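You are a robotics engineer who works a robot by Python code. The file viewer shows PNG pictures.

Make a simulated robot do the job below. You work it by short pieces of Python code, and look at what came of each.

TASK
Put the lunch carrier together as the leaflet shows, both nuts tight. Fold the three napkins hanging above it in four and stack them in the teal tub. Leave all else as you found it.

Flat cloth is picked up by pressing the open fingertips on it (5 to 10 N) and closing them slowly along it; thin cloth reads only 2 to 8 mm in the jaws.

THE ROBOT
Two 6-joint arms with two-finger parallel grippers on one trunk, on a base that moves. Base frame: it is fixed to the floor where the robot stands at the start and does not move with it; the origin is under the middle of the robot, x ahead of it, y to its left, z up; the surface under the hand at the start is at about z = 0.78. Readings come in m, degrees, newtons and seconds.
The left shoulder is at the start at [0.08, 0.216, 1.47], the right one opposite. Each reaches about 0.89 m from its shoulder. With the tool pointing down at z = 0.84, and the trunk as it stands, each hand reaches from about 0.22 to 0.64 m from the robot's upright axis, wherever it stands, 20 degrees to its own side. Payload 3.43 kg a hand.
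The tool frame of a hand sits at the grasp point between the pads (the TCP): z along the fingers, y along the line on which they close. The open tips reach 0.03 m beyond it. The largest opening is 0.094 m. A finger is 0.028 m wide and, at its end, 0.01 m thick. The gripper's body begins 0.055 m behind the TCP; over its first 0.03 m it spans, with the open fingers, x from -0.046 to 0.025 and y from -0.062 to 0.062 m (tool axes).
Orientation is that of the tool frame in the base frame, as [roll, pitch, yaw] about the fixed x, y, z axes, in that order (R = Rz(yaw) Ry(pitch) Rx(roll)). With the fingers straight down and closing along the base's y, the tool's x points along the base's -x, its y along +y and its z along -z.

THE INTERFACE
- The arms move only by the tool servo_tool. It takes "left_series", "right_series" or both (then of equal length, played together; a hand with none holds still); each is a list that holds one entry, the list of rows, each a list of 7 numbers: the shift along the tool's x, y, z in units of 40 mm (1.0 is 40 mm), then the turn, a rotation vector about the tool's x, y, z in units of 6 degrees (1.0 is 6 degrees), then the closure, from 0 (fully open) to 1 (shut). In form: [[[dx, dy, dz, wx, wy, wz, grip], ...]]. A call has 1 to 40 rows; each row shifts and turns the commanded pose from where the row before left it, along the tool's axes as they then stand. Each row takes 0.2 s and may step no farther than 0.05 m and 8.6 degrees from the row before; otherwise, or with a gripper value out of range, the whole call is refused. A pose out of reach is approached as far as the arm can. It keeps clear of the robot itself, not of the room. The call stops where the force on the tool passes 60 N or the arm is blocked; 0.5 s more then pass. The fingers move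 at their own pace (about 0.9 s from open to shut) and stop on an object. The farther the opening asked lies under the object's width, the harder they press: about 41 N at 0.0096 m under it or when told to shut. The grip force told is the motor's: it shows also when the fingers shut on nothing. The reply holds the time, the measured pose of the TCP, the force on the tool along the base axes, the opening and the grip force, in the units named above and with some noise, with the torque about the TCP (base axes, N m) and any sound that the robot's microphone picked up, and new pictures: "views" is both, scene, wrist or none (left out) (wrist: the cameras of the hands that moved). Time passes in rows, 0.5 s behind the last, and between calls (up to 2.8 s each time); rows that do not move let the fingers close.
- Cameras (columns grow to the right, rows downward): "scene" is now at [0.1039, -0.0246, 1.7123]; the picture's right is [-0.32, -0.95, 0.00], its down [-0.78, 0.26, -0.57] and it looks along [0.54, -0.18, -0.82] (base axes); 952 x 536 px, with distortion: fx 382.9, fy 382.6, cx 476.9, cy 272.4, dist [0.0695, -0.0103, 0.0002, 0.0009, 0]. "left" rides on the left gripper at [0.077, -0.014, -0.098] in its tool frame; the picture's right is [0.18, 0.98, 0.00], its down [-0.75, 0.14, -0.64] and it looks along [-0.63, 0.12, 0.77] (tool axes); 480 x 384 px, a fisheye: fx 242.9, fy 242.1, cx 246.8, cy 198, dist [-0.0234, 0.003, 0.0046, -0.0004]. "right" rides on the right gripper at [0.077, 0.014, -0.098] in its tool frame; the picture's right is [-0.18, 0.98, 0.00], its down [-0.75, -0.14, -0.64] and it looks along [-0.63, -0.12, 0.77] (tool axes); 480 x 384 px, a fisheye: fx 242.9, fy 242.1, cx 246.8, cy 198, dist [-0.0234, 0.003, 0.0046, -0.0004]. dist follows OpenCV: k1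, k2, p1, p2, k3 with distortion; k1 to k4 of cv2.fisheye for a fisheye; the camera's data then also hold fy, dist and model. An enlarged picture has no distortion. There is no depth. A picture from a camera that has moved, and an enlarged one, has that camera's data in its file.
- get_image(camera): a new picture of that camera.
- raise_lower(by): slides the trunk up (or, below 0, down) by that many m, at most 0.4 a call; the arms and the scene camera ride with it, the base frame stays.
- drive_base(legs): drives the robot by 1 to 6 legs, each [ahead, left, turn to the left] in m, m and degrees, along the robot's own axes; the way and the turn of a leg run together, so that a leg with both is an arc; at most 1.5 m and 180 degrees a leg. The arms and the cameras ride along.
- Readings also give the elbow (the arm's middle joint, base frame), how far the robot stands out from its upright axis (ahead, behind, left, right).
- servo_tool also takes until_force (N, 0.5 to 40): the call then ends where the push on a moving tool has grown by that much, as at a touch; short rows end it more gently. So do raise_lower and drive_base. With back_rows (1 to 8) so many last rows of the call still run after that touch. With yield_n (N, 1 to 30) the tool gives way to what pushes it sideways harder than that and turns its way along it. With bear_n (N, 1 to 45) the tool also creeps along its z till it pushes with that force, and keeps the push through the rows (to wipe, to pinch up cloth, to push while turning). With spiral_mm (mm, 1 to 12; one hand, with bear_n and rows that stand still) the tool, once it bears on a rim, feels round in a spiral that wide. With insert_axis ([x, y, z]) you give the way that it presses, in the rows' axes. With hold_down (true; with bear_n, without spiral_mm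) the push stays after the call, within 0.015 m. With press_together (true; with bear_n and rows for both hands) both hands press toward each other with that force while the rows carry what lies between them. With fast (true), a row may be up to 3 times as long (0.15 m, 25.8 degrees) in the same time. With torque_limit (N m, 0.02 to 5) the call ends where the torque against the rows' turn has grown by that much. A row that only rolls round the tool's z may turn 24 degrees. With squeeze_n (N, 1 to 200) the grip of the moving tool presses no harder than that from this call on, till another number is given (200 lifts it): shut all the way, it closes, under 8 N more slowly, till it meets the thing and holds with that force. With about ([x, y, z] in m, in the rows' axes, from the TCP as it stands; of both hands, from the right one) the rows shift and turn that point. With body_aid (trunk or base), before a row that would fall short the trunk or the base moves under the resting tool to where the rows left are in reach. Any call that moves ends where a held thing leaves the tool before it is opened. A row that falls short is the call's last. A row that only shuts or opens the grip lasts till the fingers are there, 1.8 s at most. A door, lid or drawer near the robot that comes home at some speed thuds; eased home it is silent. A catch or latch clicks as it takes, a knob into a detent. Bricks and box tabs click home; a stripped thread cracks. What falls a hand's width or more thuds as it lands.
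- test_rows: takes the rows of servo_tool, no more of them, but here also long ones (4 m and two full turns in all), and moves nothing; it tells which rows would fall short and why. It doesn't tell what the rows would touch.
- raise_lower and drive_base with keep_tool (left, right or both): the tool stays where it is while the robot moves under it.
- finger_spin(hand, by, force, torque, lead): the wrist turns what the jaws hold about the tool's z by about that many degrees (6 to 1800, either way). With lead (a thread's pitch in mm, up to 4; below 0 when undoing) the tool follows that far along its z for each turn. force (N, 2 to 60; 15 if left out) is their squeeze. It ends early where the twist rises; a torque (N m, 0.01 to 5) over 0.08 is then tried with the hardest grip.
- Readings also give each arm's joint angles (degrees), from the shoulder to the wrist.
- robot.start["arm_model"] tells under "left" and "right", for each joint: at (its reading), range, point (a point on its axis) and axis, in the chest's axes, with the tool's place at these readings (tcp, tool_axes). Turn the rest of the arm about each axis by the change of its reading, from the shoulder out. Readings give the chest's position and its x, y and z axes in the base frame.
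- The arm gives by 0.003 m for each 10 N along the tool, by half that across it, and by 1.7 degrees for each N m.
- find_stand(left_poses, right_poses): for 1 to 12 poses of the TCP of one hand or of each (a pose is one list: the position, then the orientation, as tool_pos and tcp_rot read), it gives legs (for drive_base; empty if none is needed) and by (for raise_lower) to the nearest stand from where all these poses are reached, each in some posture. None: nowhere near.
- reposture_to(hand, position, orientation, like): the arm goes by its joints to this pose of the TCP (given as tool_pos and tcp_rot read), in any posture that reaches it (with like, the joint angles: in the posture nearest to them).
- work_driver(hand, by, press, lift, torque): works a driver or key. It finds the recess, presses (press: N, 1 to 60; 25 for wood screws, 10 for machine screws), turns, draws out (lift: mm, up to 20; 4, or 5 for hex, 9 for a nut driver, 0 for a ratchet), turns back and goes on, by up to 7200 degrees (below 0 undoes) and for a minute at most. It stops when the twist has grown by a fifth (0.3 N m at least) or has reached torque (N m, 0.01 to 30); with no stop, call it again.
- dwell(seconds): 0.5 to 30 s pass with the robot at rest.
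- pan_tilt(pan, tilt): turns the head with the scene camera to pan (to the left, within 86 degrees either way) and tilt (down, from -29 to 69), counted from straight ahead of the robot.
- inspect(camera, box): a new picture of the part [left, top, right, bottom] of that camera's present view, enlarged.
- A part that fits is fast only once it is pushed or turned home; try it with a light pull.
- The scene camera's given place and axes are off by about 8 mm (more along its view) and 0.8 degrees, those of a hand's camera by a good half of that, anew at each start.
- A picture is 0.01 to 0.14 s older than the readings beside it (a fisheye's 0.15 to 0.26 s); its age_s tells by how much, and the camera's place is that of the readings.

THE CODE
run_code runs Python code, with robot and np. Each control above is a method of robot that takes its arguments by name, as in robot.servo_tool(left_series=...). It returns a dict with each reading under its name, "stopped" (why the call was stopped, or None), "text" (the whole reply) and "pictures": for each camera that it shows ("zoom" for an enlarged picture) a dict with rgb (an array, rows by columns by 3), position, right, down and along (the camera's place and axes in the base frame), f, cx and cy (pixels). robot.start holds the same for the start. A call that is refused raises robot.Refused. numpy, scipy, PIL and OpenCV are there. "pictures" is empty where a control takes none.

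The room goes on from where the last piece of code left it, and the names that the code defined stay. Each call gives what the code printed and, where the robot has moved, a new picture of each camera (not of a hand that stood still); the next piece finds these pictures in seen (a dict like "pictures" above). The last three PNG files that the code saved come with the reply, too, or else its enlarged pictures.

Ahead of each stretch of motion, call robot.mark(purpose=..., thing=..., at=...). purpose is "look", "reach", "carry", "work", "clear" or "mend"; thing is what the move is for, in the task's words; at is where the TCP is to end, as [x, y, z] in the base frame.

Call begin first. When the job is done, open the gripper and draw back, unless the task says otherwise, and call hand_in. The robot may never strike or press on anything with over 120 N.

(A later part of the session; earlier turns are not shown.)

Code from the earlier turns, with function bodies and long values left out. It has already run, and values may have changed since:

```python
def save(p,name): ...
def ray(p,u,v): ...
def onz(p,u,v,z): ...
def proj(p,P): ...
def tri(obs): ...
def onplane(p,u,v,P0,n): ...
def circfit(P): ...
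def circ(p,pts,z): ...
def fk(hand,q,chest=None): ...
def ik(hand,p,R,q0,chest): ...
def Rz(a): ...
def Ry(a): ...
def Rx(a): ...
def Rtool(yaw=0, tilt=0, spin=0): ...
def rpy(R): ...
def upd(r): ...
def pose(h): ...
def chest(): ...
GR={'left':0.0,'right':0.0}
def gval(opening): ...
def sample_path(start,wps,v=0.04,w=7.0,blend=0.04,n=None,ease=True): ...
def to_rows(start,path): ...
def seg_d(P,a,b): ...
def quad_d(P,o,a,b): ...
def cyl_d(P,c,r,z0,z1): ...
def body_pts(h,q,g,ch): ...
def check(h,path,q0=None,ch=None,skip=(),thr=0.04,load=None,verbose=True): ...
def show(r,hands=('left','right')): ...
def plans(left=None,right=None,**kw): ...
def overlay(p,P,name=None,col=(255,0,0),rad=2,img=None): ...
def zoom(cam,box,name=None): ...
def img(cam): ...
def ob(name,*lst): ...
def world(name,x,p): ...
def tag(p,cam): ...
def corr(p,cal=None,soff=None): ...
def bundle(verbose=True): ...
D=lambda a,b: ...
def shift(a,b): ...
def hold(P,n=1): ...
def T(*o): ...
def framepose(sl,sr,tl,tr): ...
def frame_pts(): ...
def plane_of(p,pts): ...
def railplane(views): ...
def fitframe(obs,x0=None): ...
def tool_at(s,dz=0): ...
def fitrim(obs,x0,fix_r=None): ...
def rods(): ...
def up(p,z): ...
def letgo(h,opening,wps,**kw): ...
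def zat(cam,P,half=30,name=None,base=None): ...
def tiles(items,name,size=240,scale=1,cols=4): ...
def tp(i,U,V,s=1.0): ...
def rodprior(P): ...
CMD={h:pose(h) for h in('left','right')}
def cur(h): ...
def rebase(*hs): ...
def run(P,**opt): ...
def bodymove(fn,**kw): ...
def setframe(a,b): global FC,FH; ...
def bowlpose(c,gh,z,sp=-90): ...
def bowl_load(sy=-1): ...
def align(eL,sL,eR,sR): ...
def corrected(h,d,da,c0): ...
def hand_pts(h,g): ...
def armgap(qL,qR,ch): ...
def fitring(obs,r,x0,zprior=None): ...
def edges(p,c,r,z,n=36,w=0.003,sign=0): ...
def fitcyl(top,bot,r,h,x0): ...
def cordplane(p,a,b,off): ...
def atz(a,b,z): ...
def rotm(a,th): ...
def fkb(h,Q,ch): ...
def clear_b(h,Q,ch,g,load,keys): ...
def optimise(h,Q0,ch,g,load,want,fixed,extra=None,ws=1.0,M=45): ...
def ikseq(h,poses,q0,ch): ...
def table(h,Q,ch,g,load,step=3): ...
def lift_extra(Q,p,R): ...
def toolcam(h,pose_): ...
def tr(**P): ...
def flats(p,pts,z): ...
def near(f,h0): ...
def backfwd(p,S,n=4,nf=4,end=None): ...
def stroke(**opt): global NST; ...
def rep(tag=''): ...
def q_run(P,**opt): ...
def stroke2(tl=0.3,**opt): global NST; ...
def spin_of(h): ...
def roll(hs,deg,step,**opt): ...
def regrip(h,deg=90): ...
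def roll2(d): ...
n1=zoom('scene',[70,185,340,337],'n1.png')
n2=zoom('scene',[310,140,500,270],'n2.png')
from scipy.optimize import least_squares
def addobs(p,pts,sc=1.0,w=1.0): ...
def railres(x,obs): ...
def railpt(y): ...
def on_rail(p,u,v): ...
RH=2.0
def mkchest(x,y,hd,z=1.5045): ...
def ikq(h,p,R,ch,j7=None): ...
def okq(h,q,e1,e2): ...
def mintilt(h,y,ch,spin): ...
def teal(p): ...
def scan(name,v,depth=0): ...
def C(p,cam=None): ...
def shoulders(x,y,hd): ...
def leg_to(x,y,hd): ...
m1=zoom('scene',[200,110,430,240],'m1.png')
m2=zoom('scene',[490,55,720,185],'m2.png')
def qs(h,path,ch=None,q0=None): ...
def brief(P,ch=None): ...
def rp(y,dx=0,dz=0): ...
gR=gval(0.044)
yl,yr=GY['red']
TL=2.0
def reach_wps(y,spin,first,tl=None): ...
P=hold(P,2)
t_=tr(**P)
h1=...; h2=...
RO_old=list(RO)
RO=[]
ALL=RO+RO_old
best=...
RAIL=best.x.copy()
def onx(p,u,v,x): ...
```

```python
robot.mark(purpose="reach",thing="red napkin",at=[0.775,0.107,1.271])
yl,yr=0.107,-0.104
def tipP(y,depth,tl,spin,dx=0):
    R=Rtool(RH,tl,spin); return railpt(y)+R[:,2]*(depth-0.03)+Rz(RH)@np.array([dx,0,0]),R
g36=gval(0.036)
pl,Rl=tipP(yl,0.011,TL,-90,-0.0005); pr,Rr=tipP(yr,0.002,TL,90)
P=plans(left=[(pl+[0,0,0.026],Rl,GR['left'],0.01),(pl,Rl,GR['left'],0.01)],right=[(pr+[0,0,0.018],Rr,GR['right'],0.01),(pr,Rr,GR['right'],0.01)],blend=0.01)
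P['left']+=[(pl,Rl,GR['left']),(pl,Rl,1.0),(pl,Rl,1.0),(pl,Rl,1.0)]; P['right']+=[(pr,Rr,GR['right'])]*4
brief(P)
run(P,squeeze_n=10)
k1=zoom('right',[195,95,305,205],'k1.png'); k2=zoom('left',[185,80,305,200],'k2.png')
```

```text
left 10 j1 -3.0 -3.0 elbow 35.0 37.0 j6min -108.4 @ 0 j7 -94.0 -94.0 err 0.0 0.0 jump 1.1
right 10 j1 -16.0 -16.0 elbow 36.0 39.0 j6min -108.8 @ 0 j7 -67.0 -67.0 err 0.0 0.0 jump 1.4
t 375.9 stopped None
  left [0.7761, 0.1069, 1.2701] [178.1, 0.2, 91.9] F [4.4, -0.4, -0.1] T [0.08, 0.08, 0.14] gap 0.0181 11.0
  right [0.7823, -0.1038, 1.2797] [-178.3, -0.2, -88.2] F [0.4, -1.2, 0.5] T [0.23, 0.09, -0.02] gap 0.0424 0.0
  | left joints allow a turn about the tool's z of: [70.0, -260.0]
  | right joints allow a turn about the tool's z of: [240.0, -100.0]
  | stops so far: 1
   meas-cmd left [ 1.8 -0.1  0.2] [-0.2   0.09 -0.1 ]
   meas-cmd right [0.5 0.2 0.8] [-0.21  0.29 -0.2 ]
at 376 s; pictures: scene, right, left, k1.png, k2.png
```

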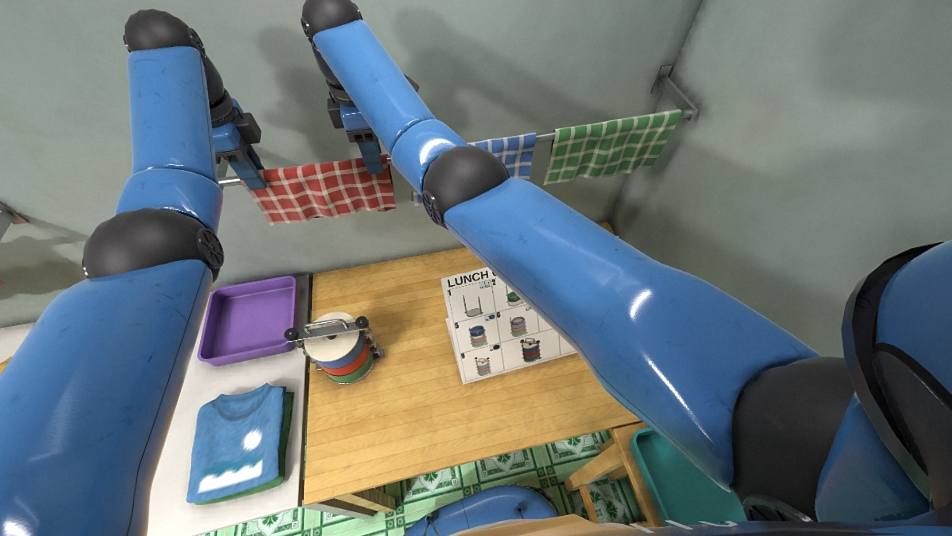

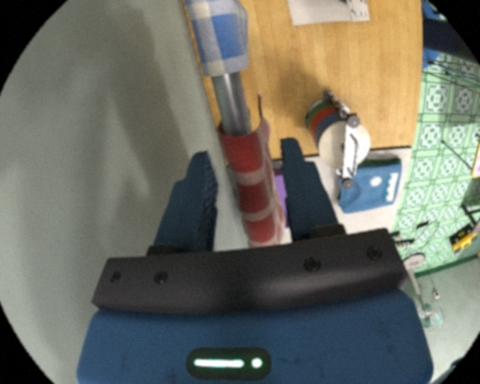

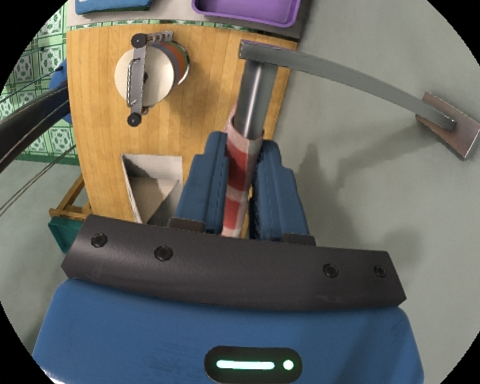

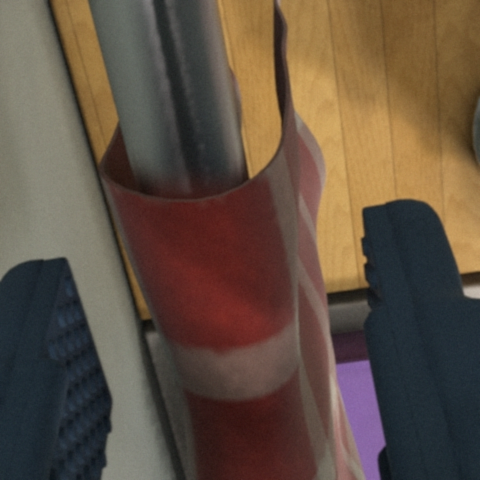

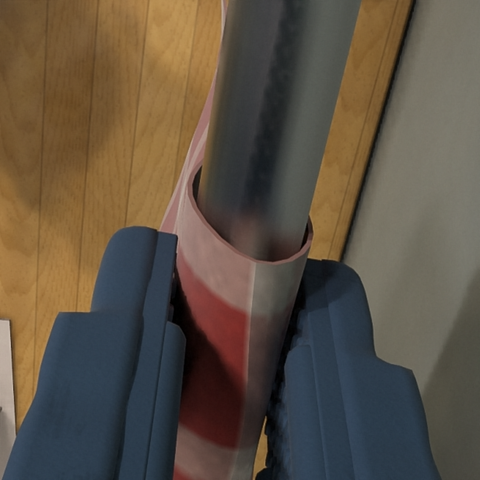

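```python
robot.mark(purpose="work",thing="red napkin",at=[0.786,-0.104,1.267])
g28=gval(0.028); ex=Rz(RH)@np.array([1,0,0.])
p0=CMD['right'][0].copy(); Rr=CMD['right'][1]
path=[(p0+Rr[:,2]*0.0025,Rr,g28)]+[(p0+Rr[:,2]*0.0025+ex*d,Rr,g28) for d in np.arange(0.001,0.0101,0.001)]
run({'right':path},until_force=5)
k1=zoom('right',[195,95,305,205],'k1.png')
```

```text
t 378.9 stopped stopped in row 11 (right hand): the force on the tool changed by as much as was asked; the commanded pose now lies on the row's line, as far along as the tool got
  right [0.7884, -0.1035, 1.2772] [-178.4, -0.3, -88.2] F [-1.2, -1.5, -1.1] T [0.17, 0.25, 0.0] gap 0.0277 0.9
  | right joints allow a turn about the tool's z of: [240.0, -100.0]
  | stops so far: 1
  | stopped in row 11 (right hand): the force on the tool changed by as much as was asked; the commanded pose now lies on the row's line, as far along as the tool got
   meas-cmd right [-3.4  0.2  0.8] [-0.31  0.39 -0.2 ]
at 379 s; pictures: scene, right, k1.png
```

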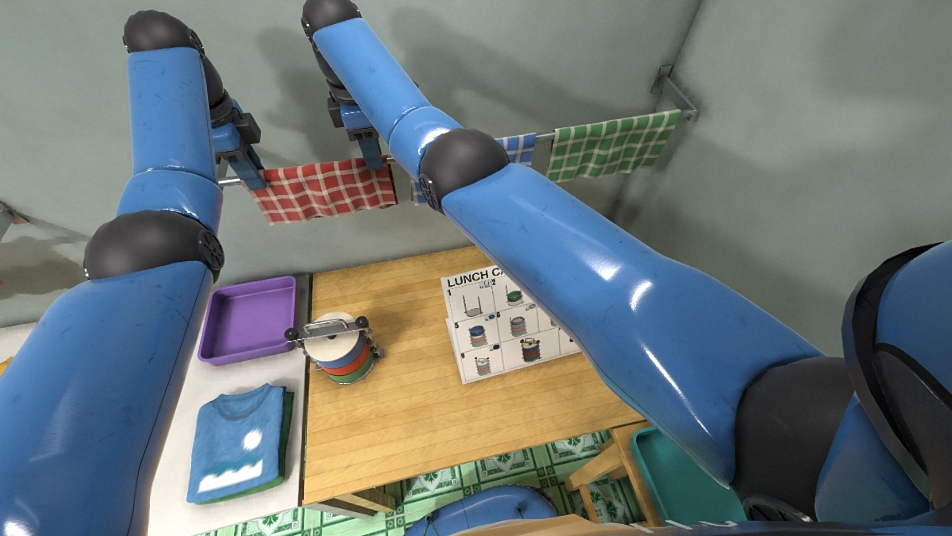

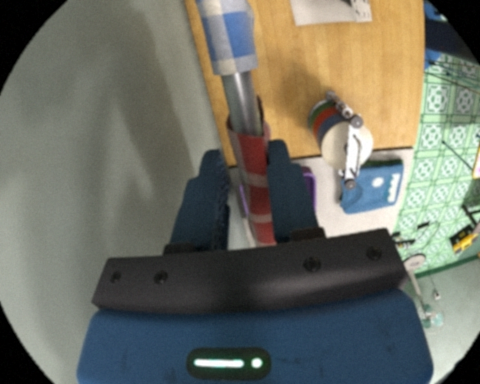

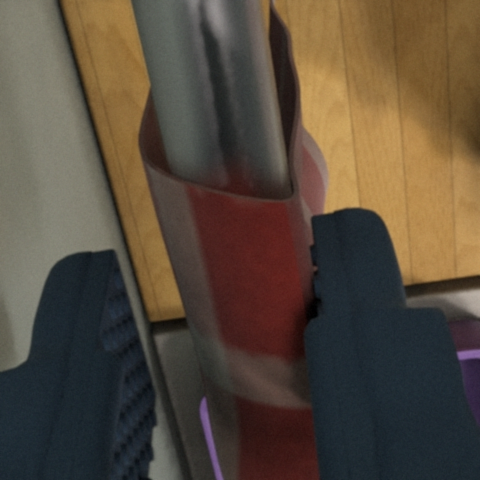

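```python
rebase('right')
p0,Rr=CMD['right']; p0=p0.copy(); zt=Rr[:,2]
path=[(p0+ex*0.0008,Rr,g28),(p0+ex*0.0008+zt*0.002,Rr,g28),(p0+ex*0.0008+zt*0.004,Rr,g28),(p0+ex*0.0008+zt*0.0058,Rr,g28),(p0+ex*0.0008+zt*0.0058,Rr,g28),
      (p0-ex*0.0045+zt*0.0062,Rr,g28),(p0-ex*0.0045+zt*0.0062,Rr,1.0),(p0-ex*0.0045+zt*0.0062,Rr,1.0),(p0-ex*0.0045+zt*0.0062,Rr,1.0)]
pl0,Rl=CMD['left']
lp=[(pl0+ex*0.0015,Rl,1.0)]*len(path)
run({'left':lp,'right':path},squeeze_n=10)
k1=zoom('right',[195,95,305,205],'k1.png'); k2=zoom('left',[185,80,305,200],'k2.png')
```

```text
t 382.9 stopped None
  left [0.776, 0.1069, 1.2701] [177.8, 0.3, 92.0] F [0.2, -1.7, -0.4] T [0.15, 0.24, 0.06] gap 0.0181 10.6
  right [0.7839, -0.1035, 1.2712] [-178.2, -0.3, -87.9] F [-1.0, -1.2, 1.5] T [0.2, 0.37, 0.0] gap 0.0192 10.2
  | left joints allow a turn about the tool's z of: [70.0, -260.0]
  | right joints allow a turn about the tool's z of: [240.0, -100.0]
  | stops so far: 1
   meas-cmd left [ 0.2 -0.1  0.2] [-0.29 -0.21  0.  ]
   meas-cmd right [-0.2  0.2  0.2] [ 0.01 -0.2   0.3 ]
at 383 s; pictures: scene, right, k1.png, k2.png
```

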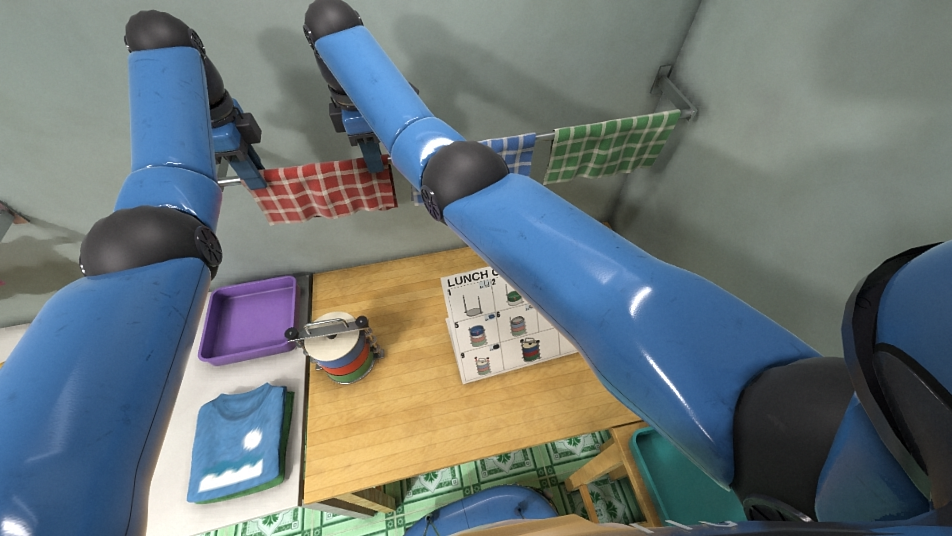

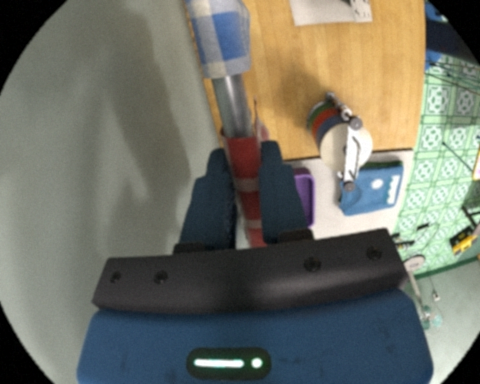

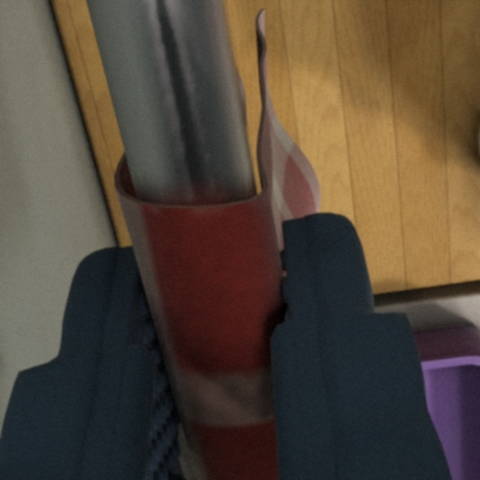

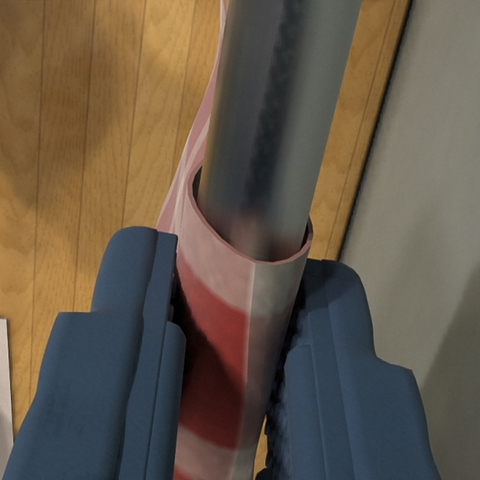

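```python
robot.mark(purpose="carry",thing="red napkin",at=[0.775,0.107,1.30])
def lift_rows(ds):
    return {h:[(CMD[h][0]+np.array([0,0,d]),CMD[h][1],1.0) for d in ds] for h in ('left','right')}
run(lift_rows([0.002,0.004,0.006,0.008,0.009,0.009]))
k1=zoom('right',[195,95,305,205],'k1.png'); k2=zoom('left',[185,80,305,200],'k2.png')
```

```text
t 384.4 stopped None
  left [0.7758, 0.1072, 1.2779] [178.0, 0.3, 91.9] F [-2.4, -0.7, -4.1] T [0.22, 0.09, 0.05] gap 0.0181 10.2
  right [0.7838, -0.1035, 1.2779] [-178.5, -0.3, -88.1] F [-3.8, -0.7, -2.5] T [0.0, 0.42, -0.01] gap 0.0183 6.7
  | left joints allow a turn about the tool's z of: [70.0, -260.0]
  | right joints allow a turn about the tool's z of: [240.0, -100.0]
  | stops so far: 1
   meas-cmd left [-0.   0.2 -1. ] [-0.3  -0.01 -0.1 ]
   meas-cmd right [-0.3  0.2 -2.1] [-0.   0.1  0.1]
at 385 s; pictures: scene, right, left, k1.png, k2.png
```

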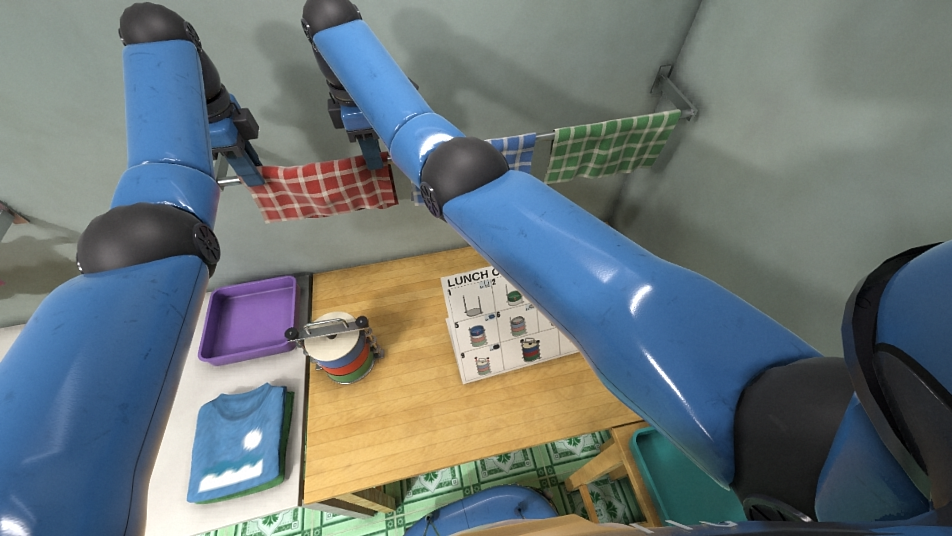

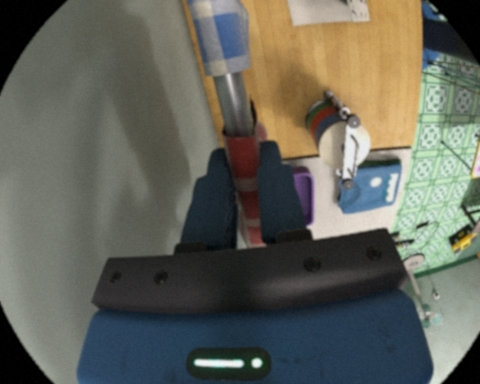

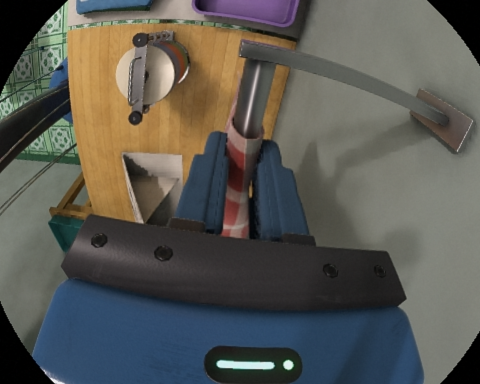

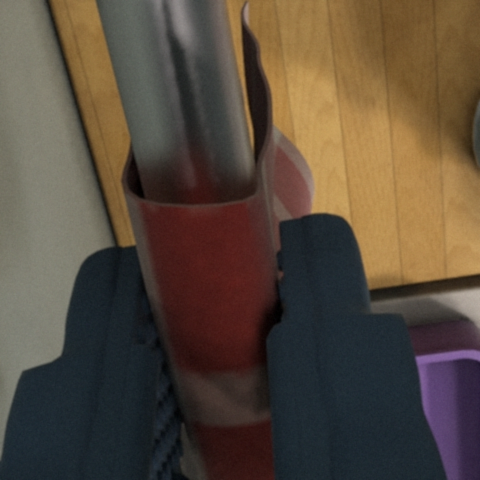

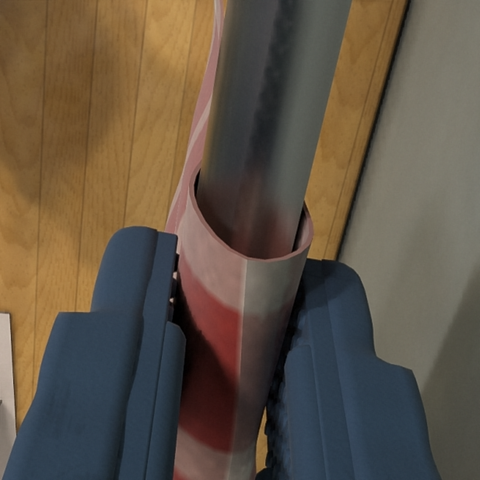

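```python
run(lift_rows([0.002,0.004,0.0055,0.007,0.008,0.009,0.010,0.011,0.012,0.013,0.014,0.015,0.017,0.020,0.024,0.024]))
k1=zoom('right',[195,95,305,205],'k1.png'); k2=zoom('left',[185,80,305,200],'k2.png')
```

```text
t 388.1 stopped None
  left [0.7773, 0.1071, 1.3029] [178.0, 0.3, 92.1] F [-0.1, -1.0, 0.6] T [0.16, -0.11, 0.02] gap 0.0109 11.8
  right [0.7861, -0.1038, 1.3033] [-178.2, -0.3, -88.2] F [-0.2, -0.7, 0.3] T [0.13, 0.13, -0.08] gap 0.0022 10.9
  | left joints allow a turn about the tool's z of: [70.0, -260.0]
  | right joints allow a turn about the tool's z of: [240.0, -100.0]
  | stops so far: 1
   meas-cmd left [ 1.5  0.1 -0. ] [-0.3  -0.01  0.1 ]
   meas-cmd right [ 2.  -0.1 -0.7] [ 0.01 -0.2   0.  ]
at 389 s; pictures: scene, right, left, k1.png, k2.png
```

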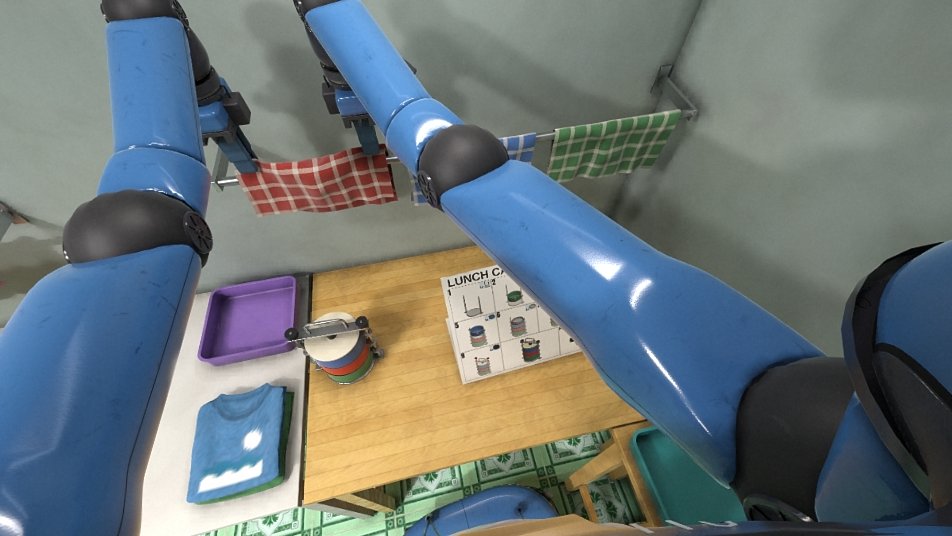

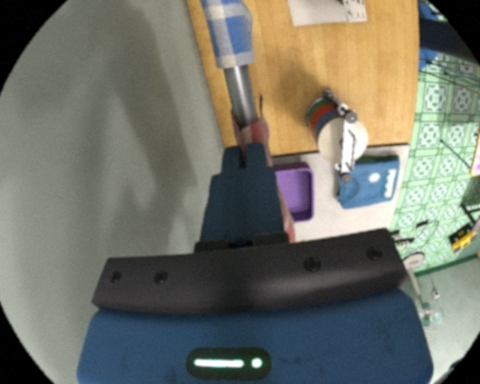

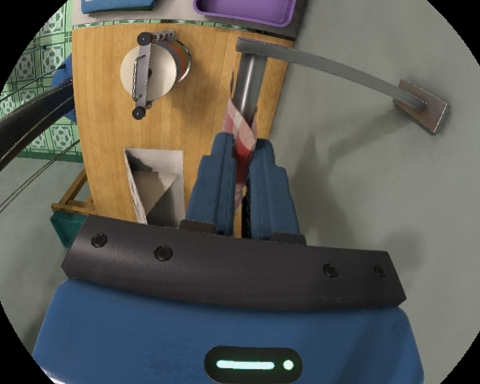

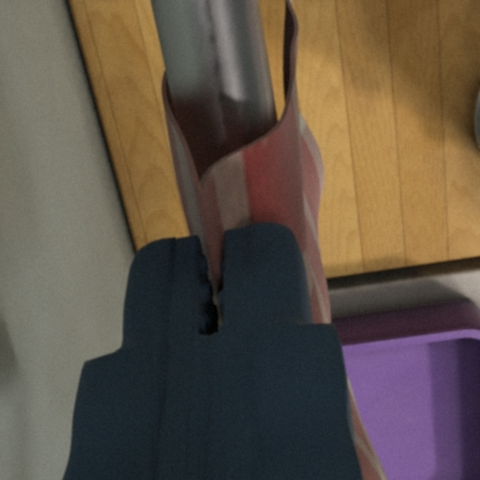

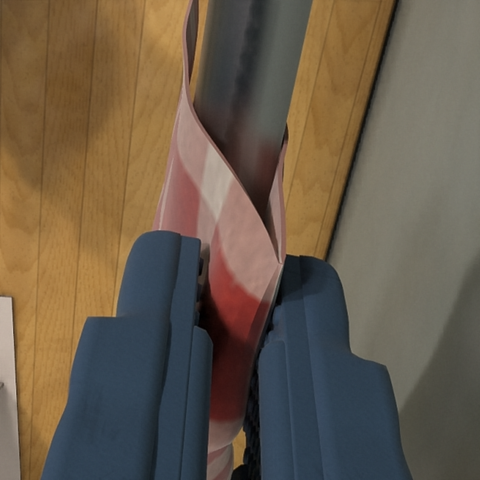

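```python
m3=zoom('scene',[215,125,415,235],'m3.png')
k1=zoom('right',[215,85,295,165],'k1.png'); k2=zoom('left',[200,70,290,200],'k2.png')
```

```text
at 389 s; pictures: m3.png, k1.png, k2.png
```

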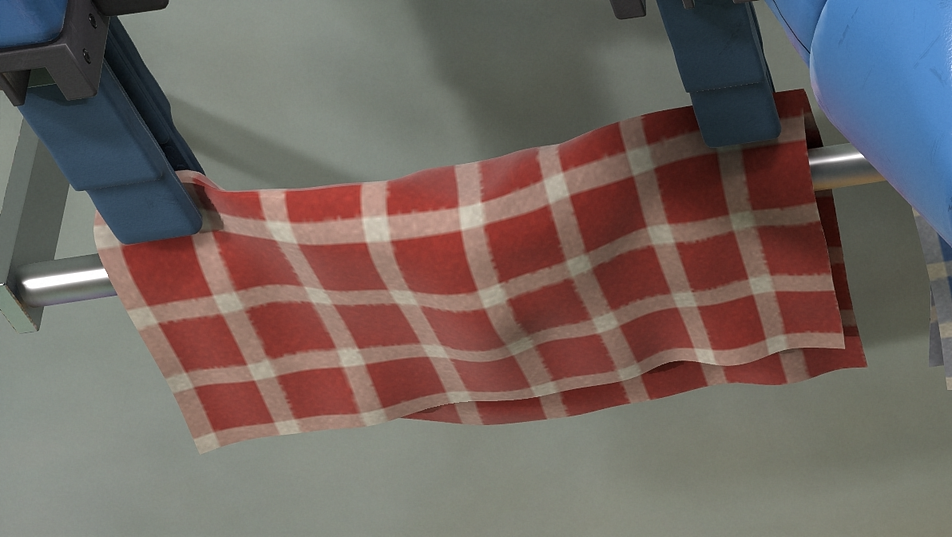

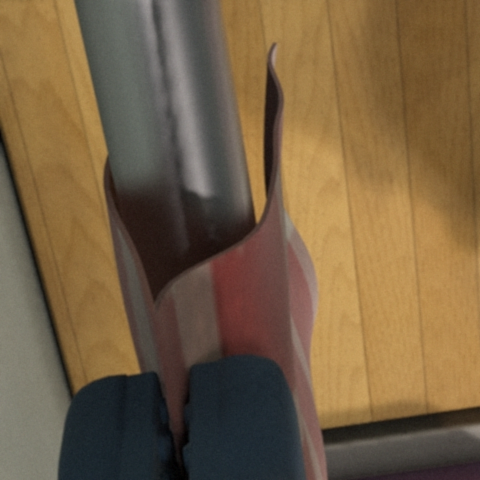

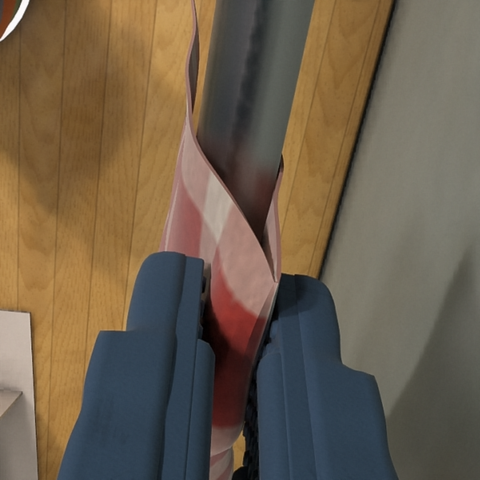

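```python
print('front',onx(m3,845,348,0.772),'back',onx(m3,867,366,0.794))
robot.mark(purpose="mend",thing="red napkin",at=[0.784,-0.104,1.28])
p0,Rr=CMD['right']; p0=p0.copy(); g40=gval(0.040); Z=np.array([0,0,1.])
path=[(p0-ex*0.006-Z*0.003,Rr,1.0),(p0-ex*0.012-Z*0.008,Rr,1.0),(p0-ex*0.014-Z*0.010,Rr,1.0),(p0-ex*0.014-Z*0.008,Rr,g40),(p0-ex*0.007-Z*0.006,Rr,g40),(p0-ex*0.0-Z*0.006,Rr,g40),(p0-Z*0.010,Rr,g40),(p0-Z*0.018,Rr,g40),(p0-Z*0.025,Rr,g40),(p0-Z*0.025,Rr,g40),(p0-Z*0.025,Rr,g40)]
run({'right':path})
m3=zoom('scene',[215,125,415,235],'m3.png')
k1=zoom('right',[195,95,305,205],'k1.png')
```

```text
front [ 0.772  -0.1228  1.1674] back [ 0.794  -0.1277  1.1344]
t 391.7 stopped None
  right [0.7867, -0.1036, 1.278] [-178.2, -0.3, -88.2] F [-0.5, -0.1, 0.7] T [0.18, -0.01, 0.01] gap 0.0402 0.0
  | right joints allow a turn about the tool's z of: [240.0, -100.0]
  | stops so far: 1
   meas-cmd right [ 2.6  0.1 -1. ] [ 0.01 -0.2   0.  ]
at 392 s; pictures: scene, right, m3.png, k1.png
```

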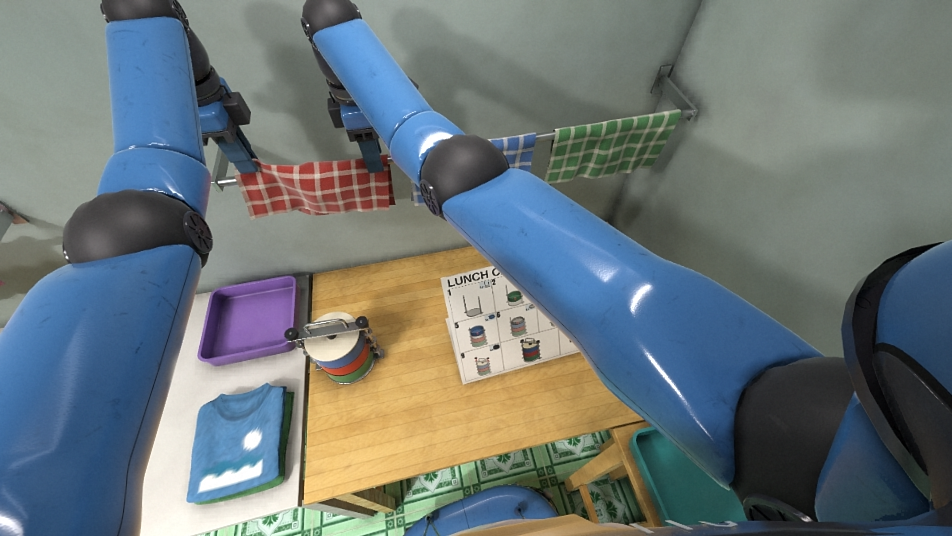

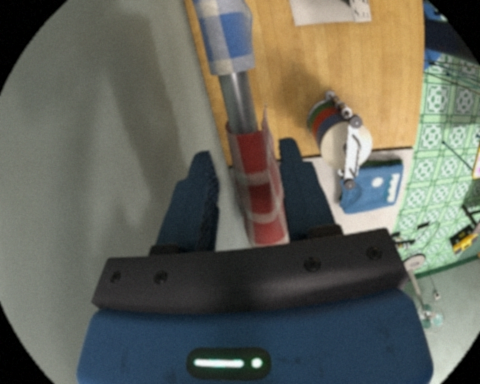

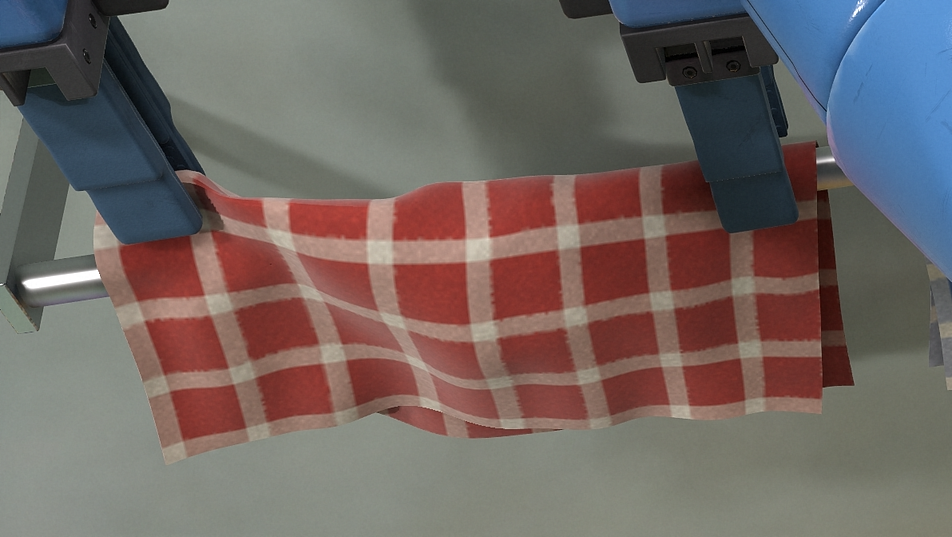

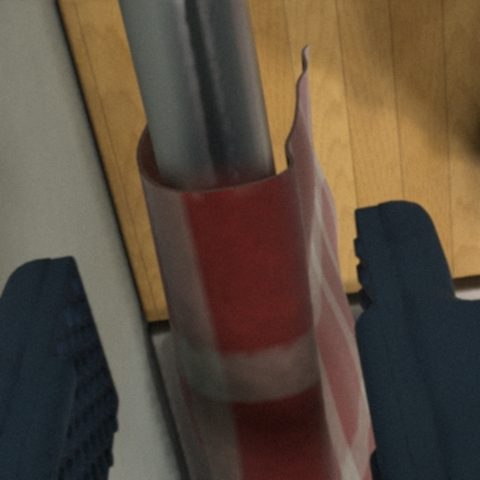

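```python
print('front',onx(m3,822,413,0.772),'back',onx(m3,854,385,0.792))
rebase('right'); p0,Rr=CMD['right']; p0=p0.copy(); zt=Rr[:,2]; g24=gval(0.024)
pa=p0+ex*(0.7873-p0[0])
path=[(pa,Rr,g24),(pa+zt*0.001,Rr,g24),(pa+zt*0.003,Rr,g24),(pa+zt*0.005,Rr,g24),(pa+zt*0.0065,Rr,g24),(pa+zt*0.0065,Rr,1.0),(pa+zt*0.0065-ex*0.002,Rr,1.0),(pa+zt*0.0065-ex*0.0035,Rr,1.0),(pa+zt*0.0065-ex*0.0035,Rr,1.0),(pa+zt*0.0065-ex*0.0035,Rr,1.0)]
run({'right':path},squeeze_n=10)
m3=zoom('scene',[215,125,415,235],'m3.png')
k1=zoom('right',[195,95,305,205],'k1.png')
```

```text
front [ 0.772  -0.106   1.1313] back [ 0.792  -0.1203  1.1258]
t 396.3 stopped None
  right [0.7838, -0.104, 1.2722] [-178.1, -0.2, -88.1] F [2.0, -1.1, 2.5] T [0.14, 0.11, 0.03] gap 0.0182 11.1
  | right joints allow a turn about the tool's z of: [240.0, -100.0]
  | stops so far: 1
   meas-cmd right [-0.2 -0.3  0.7] [ 0.1 -0.1  0.1]
at 396 s; pictures: scene, right, m3.png, k1.png
```

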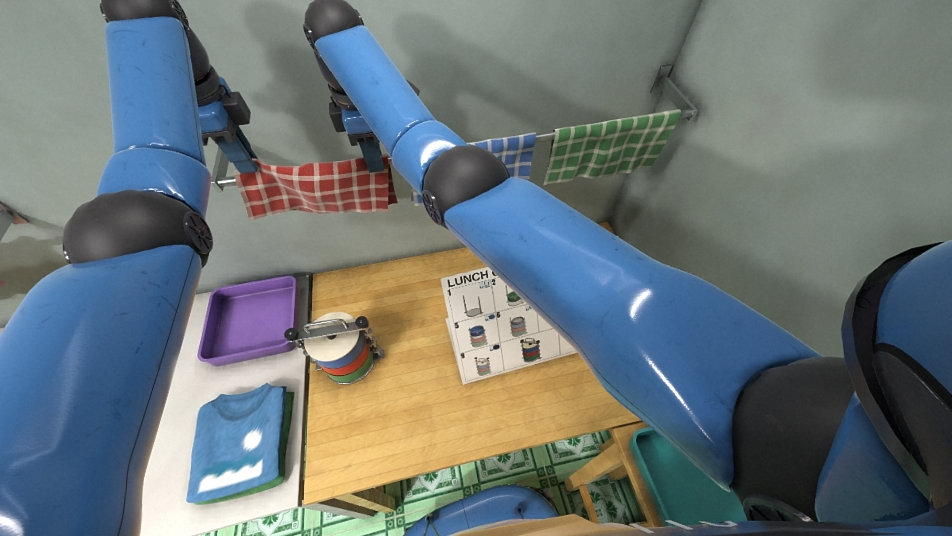

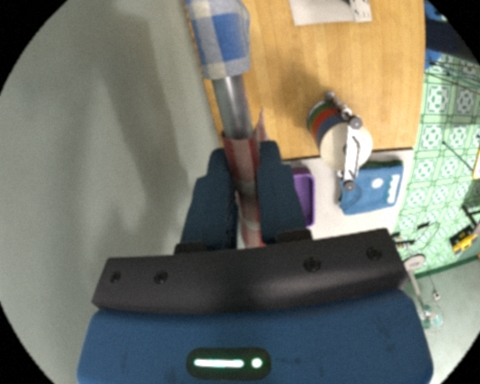

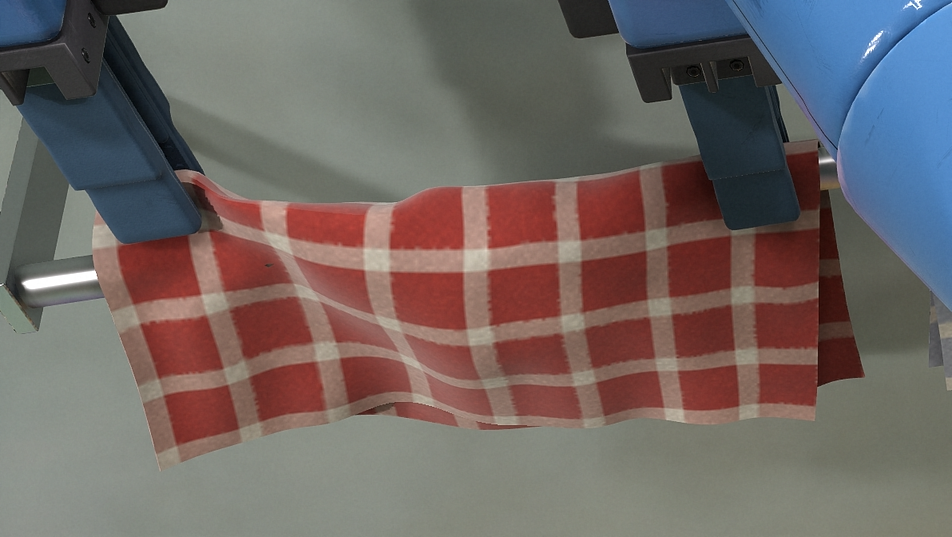

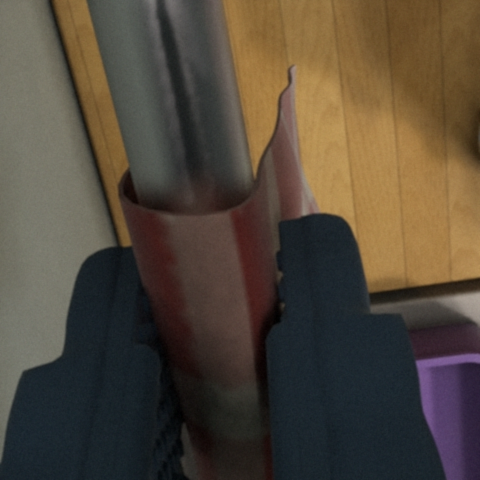

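```python
p0,Rr=CMD['right']; p0=p0.copy(); zt=Rr[:,2]
pa=p0-ex*0.0033
path=[(p0-ex*0.001,Rr,1.0),(p0-ex*0.002,Rr,g24),(pa,Rr,g24),(pa,Rr,g24),(pa+zt*0.002,Rr,g24),(pa+zt*0.0035,Rr,g24),(pa+zt*0.0035,Rr,1.0),(pa+zt*0.0035+ex*0.002,Rr,1.0)]+[(pa+zt*0.0035+ex*0.0036,Rr,1.0)]*3
run({'right':path},squeeze_n=10)
k1=zoom('right',[195,95,305,205],'k1.png')
```

```text
t 399.6 stopped None
  right [0.7839, -0.1041, 1.2678] [-178.1, -0.1, -88.0] F [1.8, -0.9, 0.6] T [0.14, 0.13, -0.12] gap 0.0183 7.1
  | right joints allow a turn about the tool's z of: [240.0, -100.0]
  | stops so far: 1
   meas-cmd right [-0.5 -0.4 -0.2] [ 0.2  -0.09  0.2 ]
at 400 s; pictures: scene, right, k1.png
```

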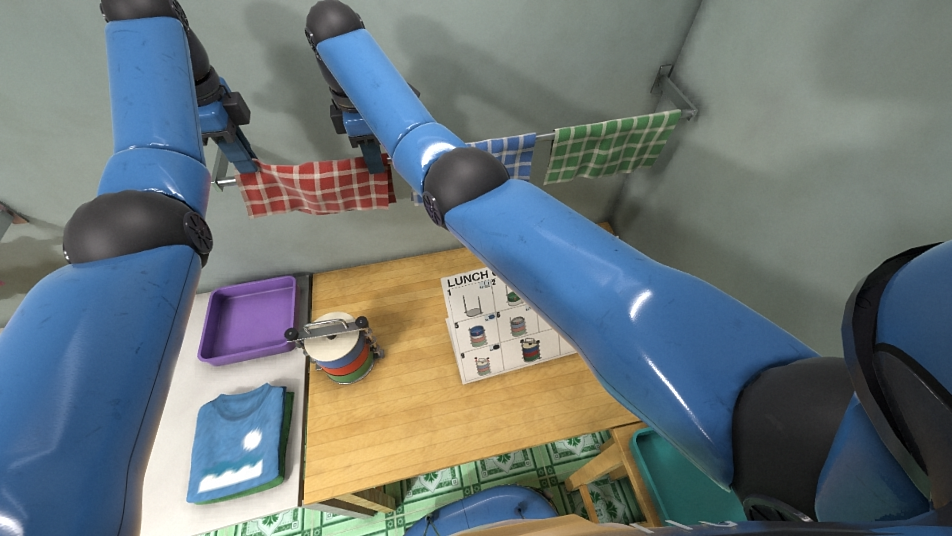

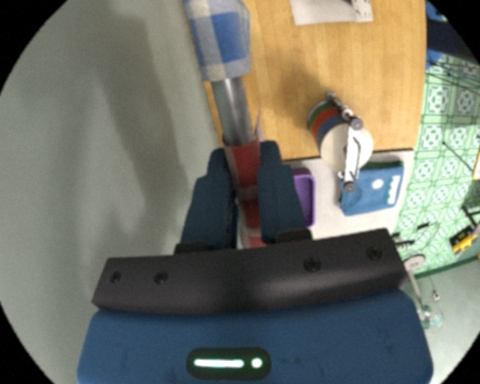

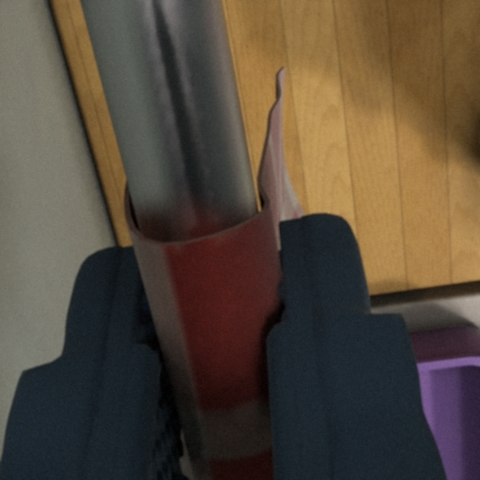

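```python
robot.mark(purpose="carry",thing="red napkin",at=[0.784,-0.104,1.303])
p0,Rr=CMD['right']; p0=p0.copy()
ds=[0.003,0.006,0.009,0.012,0.014,0.016,0.0175,0.019,0.020,0.021,0.022,0.023,0.024,0.025,0.027,0.030,0.035,0.035,0.035]
run({'right':[(p0+Z*d,Rr,1.0) for d in ds]})
m3=zoom('scene',[215,125,415,235],'m3.png')
k1=zoom('right',[195,95,305,205],'k1.png'); k2=zoom('left',[185,80,305,200],'k2.png')
```

```text
t 403.5 stopped None
  right [0.784, -0.1036, 1.3032] [-178.3, -0.1, -87.9] F [0.8, 0.4, -0.3] T [-0.04, 0.36, -0.07] gap 0.0063 14.7
  | right joints allow a turn about the tool's z of: [240.0, -100.0]
  | stops so far: 1
   meas-cmd right [-0.4  0.1  0.2] [0.2  0.11 0.3 ]
at 404 s; pictures: scene, right, m3.png, k1.png, k2.png
```

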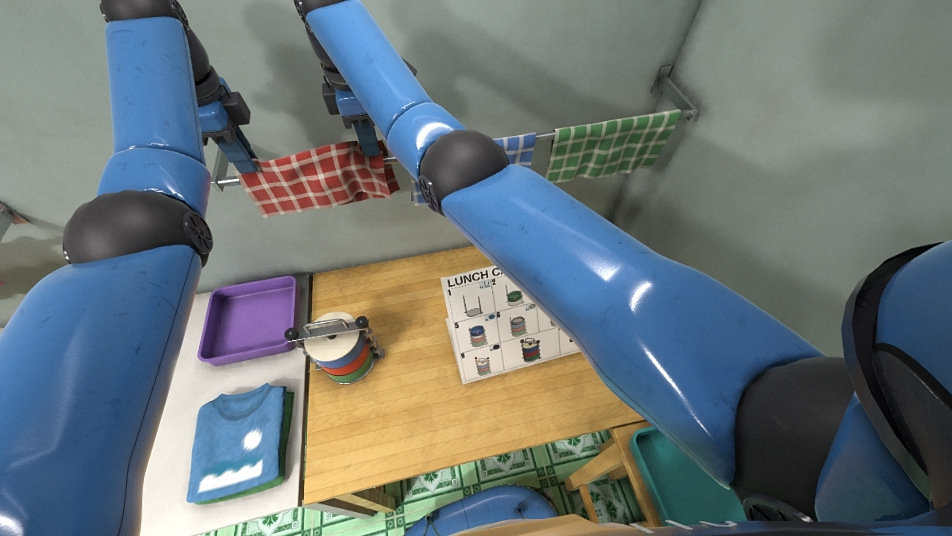

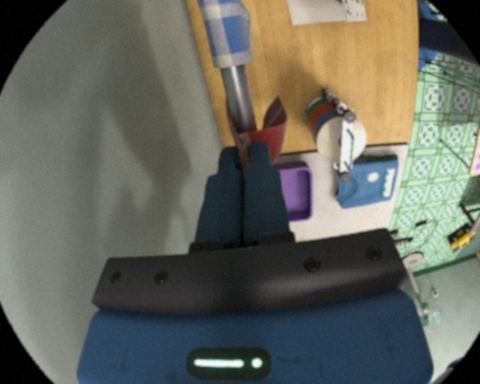

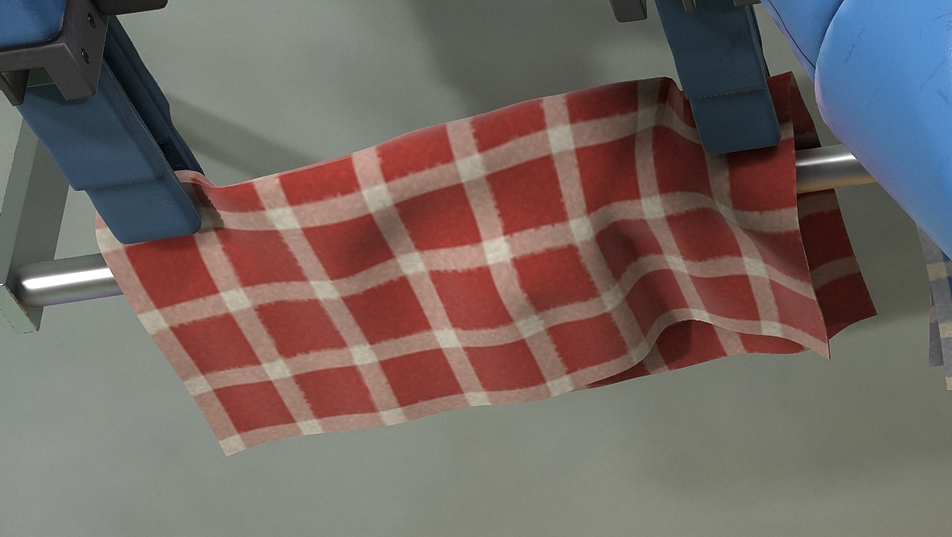

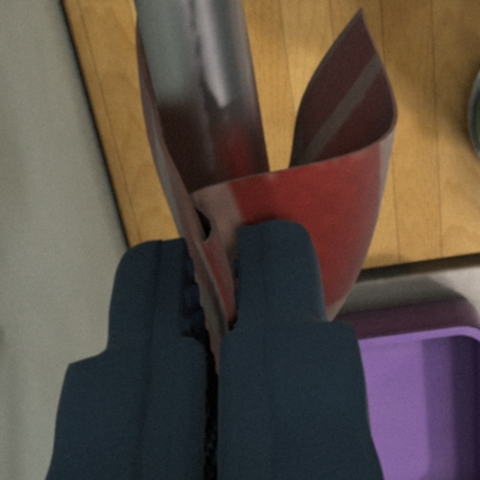

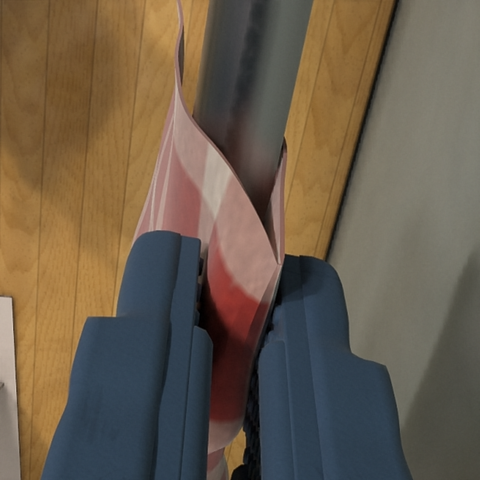

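```python
rebase('left','right')
ey=Rz(RH)@np.array([0,1,0.])
tipL=pose('left')[0]+pose('left')[1][:,2]*0.03; tipR=pose('right')[0]+pose('right')[1][:,2]*0.03
SEP=np.linalg.norm(tipL-tipR); print(SEP,(tipL+tipR)/2)
SPN={'left':-90,'right':90}
def pair(c,tl,g=1.0,v=None,sep=None):
    sep=SEP if sep is None else sep; out={}
    for h,s in (('left',1),('right',-1)):
        R=Rtool(RH,tl,SPN[h]); p=np.array(c)+ey*s*sep/2-R[:,2]*0.03
        out[h]=(p,R,g) if v is None else (p,R,g,v)
    return out
def pairplan(ws,**kw): return plans(left=[w['left'] for w in ws],right=[w['right'] for w in ws],**kw)
c0=(tipL+tipR)/2
ws=[pair(c0+[-0.006,0,0.035],19,v=0.009),pair(c0+[-0.07,0,0.085],38,v=0.025),pair(c0+[-0.165,-0.01,0.06],48,v=0.035),pair([0.52,-0.04,1.17],36,v=0.04),pair([0.50,-0.05,1.06],25,v=0.035),pair([0.505,-0.05,0.935],15,v=0.025)]
P=hold(pairplan(ws,blend=0.04),3)
brief(P)
for h in P: check(h,P[h],thr=0.03,skip=('napkins',))
print(tr(**P))
print([np.round((P['left'][i][0]+P['left'][i][1][:,2]*0.03)[[0,2]],3).tolist() for i in range(len(P['left']))])
print([round(np.linalg.norm(P['left'][i][0]-P['right'][i][0]),3) for i in range(len(P['left']))])
```

```text
0.21090572549274084 [0.7816 0.0018 1.2732]
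left 28 j1 -6.0 -0.0 elbow 41.0 138.0 j6min -114.7 @ 8 j7 -94.0 -90.0 err 0.0 0.0 jump 10.4
right 28 j1 -38.0 -16.0 elbow 40.0 130.0 j6min -114.3 @ 6 j7 -73.0 -53.0 err 0.0 0.0 jump 10.0
left n 28 ikerr 0.0mm 0.0deg @1 jump 10 qend [-6, -3, 0, 103, 0, -85, -90] {'rail': (0.015, 'hand', 0)}
right n 28 ikerr 0.0mm 0.0deg @1 jump 10 qend [-30, 1, 0, 99, -9, -88, -53] {'rail': (0.015, 'hand', 0)}
every row is in reach
[[0.778, 1.277], [0.776, 1.285], [0.774, 1.294], [0.77, 1.302], [0.762, 1.313], [0.749, 1.326], [0.731, 1.339], [0.712, 1.349], [0.685, 1.351], [0.654, 1.344], [0.626, 1.333], [0.6, 1.31], [0.58, 1.277], [0.56, 1.243], [0.54, 1.209], [0.522, 1.174], [0.511, 1.141], [0.505, 1.107], [0.5, 1.073], [0.498, 1.045], [0.498, 1.02], [0.499, 0.996], [0.5, 0.972], [0.501, 0.947], [0.501, 0.935], [0.501, 0.935], [0.501, 0.935], [0.501, 0.935]]
[np.float64(0.211), np.float64(0.211), np.float64(0.211), np.float64(0.211), np.float64(0.211), np.float64(0.211), np.float64(0.211), np.float64(0.211), np.float64(0.211), np.float64(0.211), np.float64(0.211), np.float64(0.211), np.float64(0.211), np.float64(0.211), np.float64(0.211), np.float64(0.211), np.float64(0.211), np.float64(0.211), np.float64(0.211), np.float64(0.211), np.float64(0.211), np.float64(0.211), np.float64(0.211), np.float64(0.211), np.float64(0.211), np.float64(0.211), np.float64(0.211), np.float64(0.211)]
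at 404 s; pictures: scene
```

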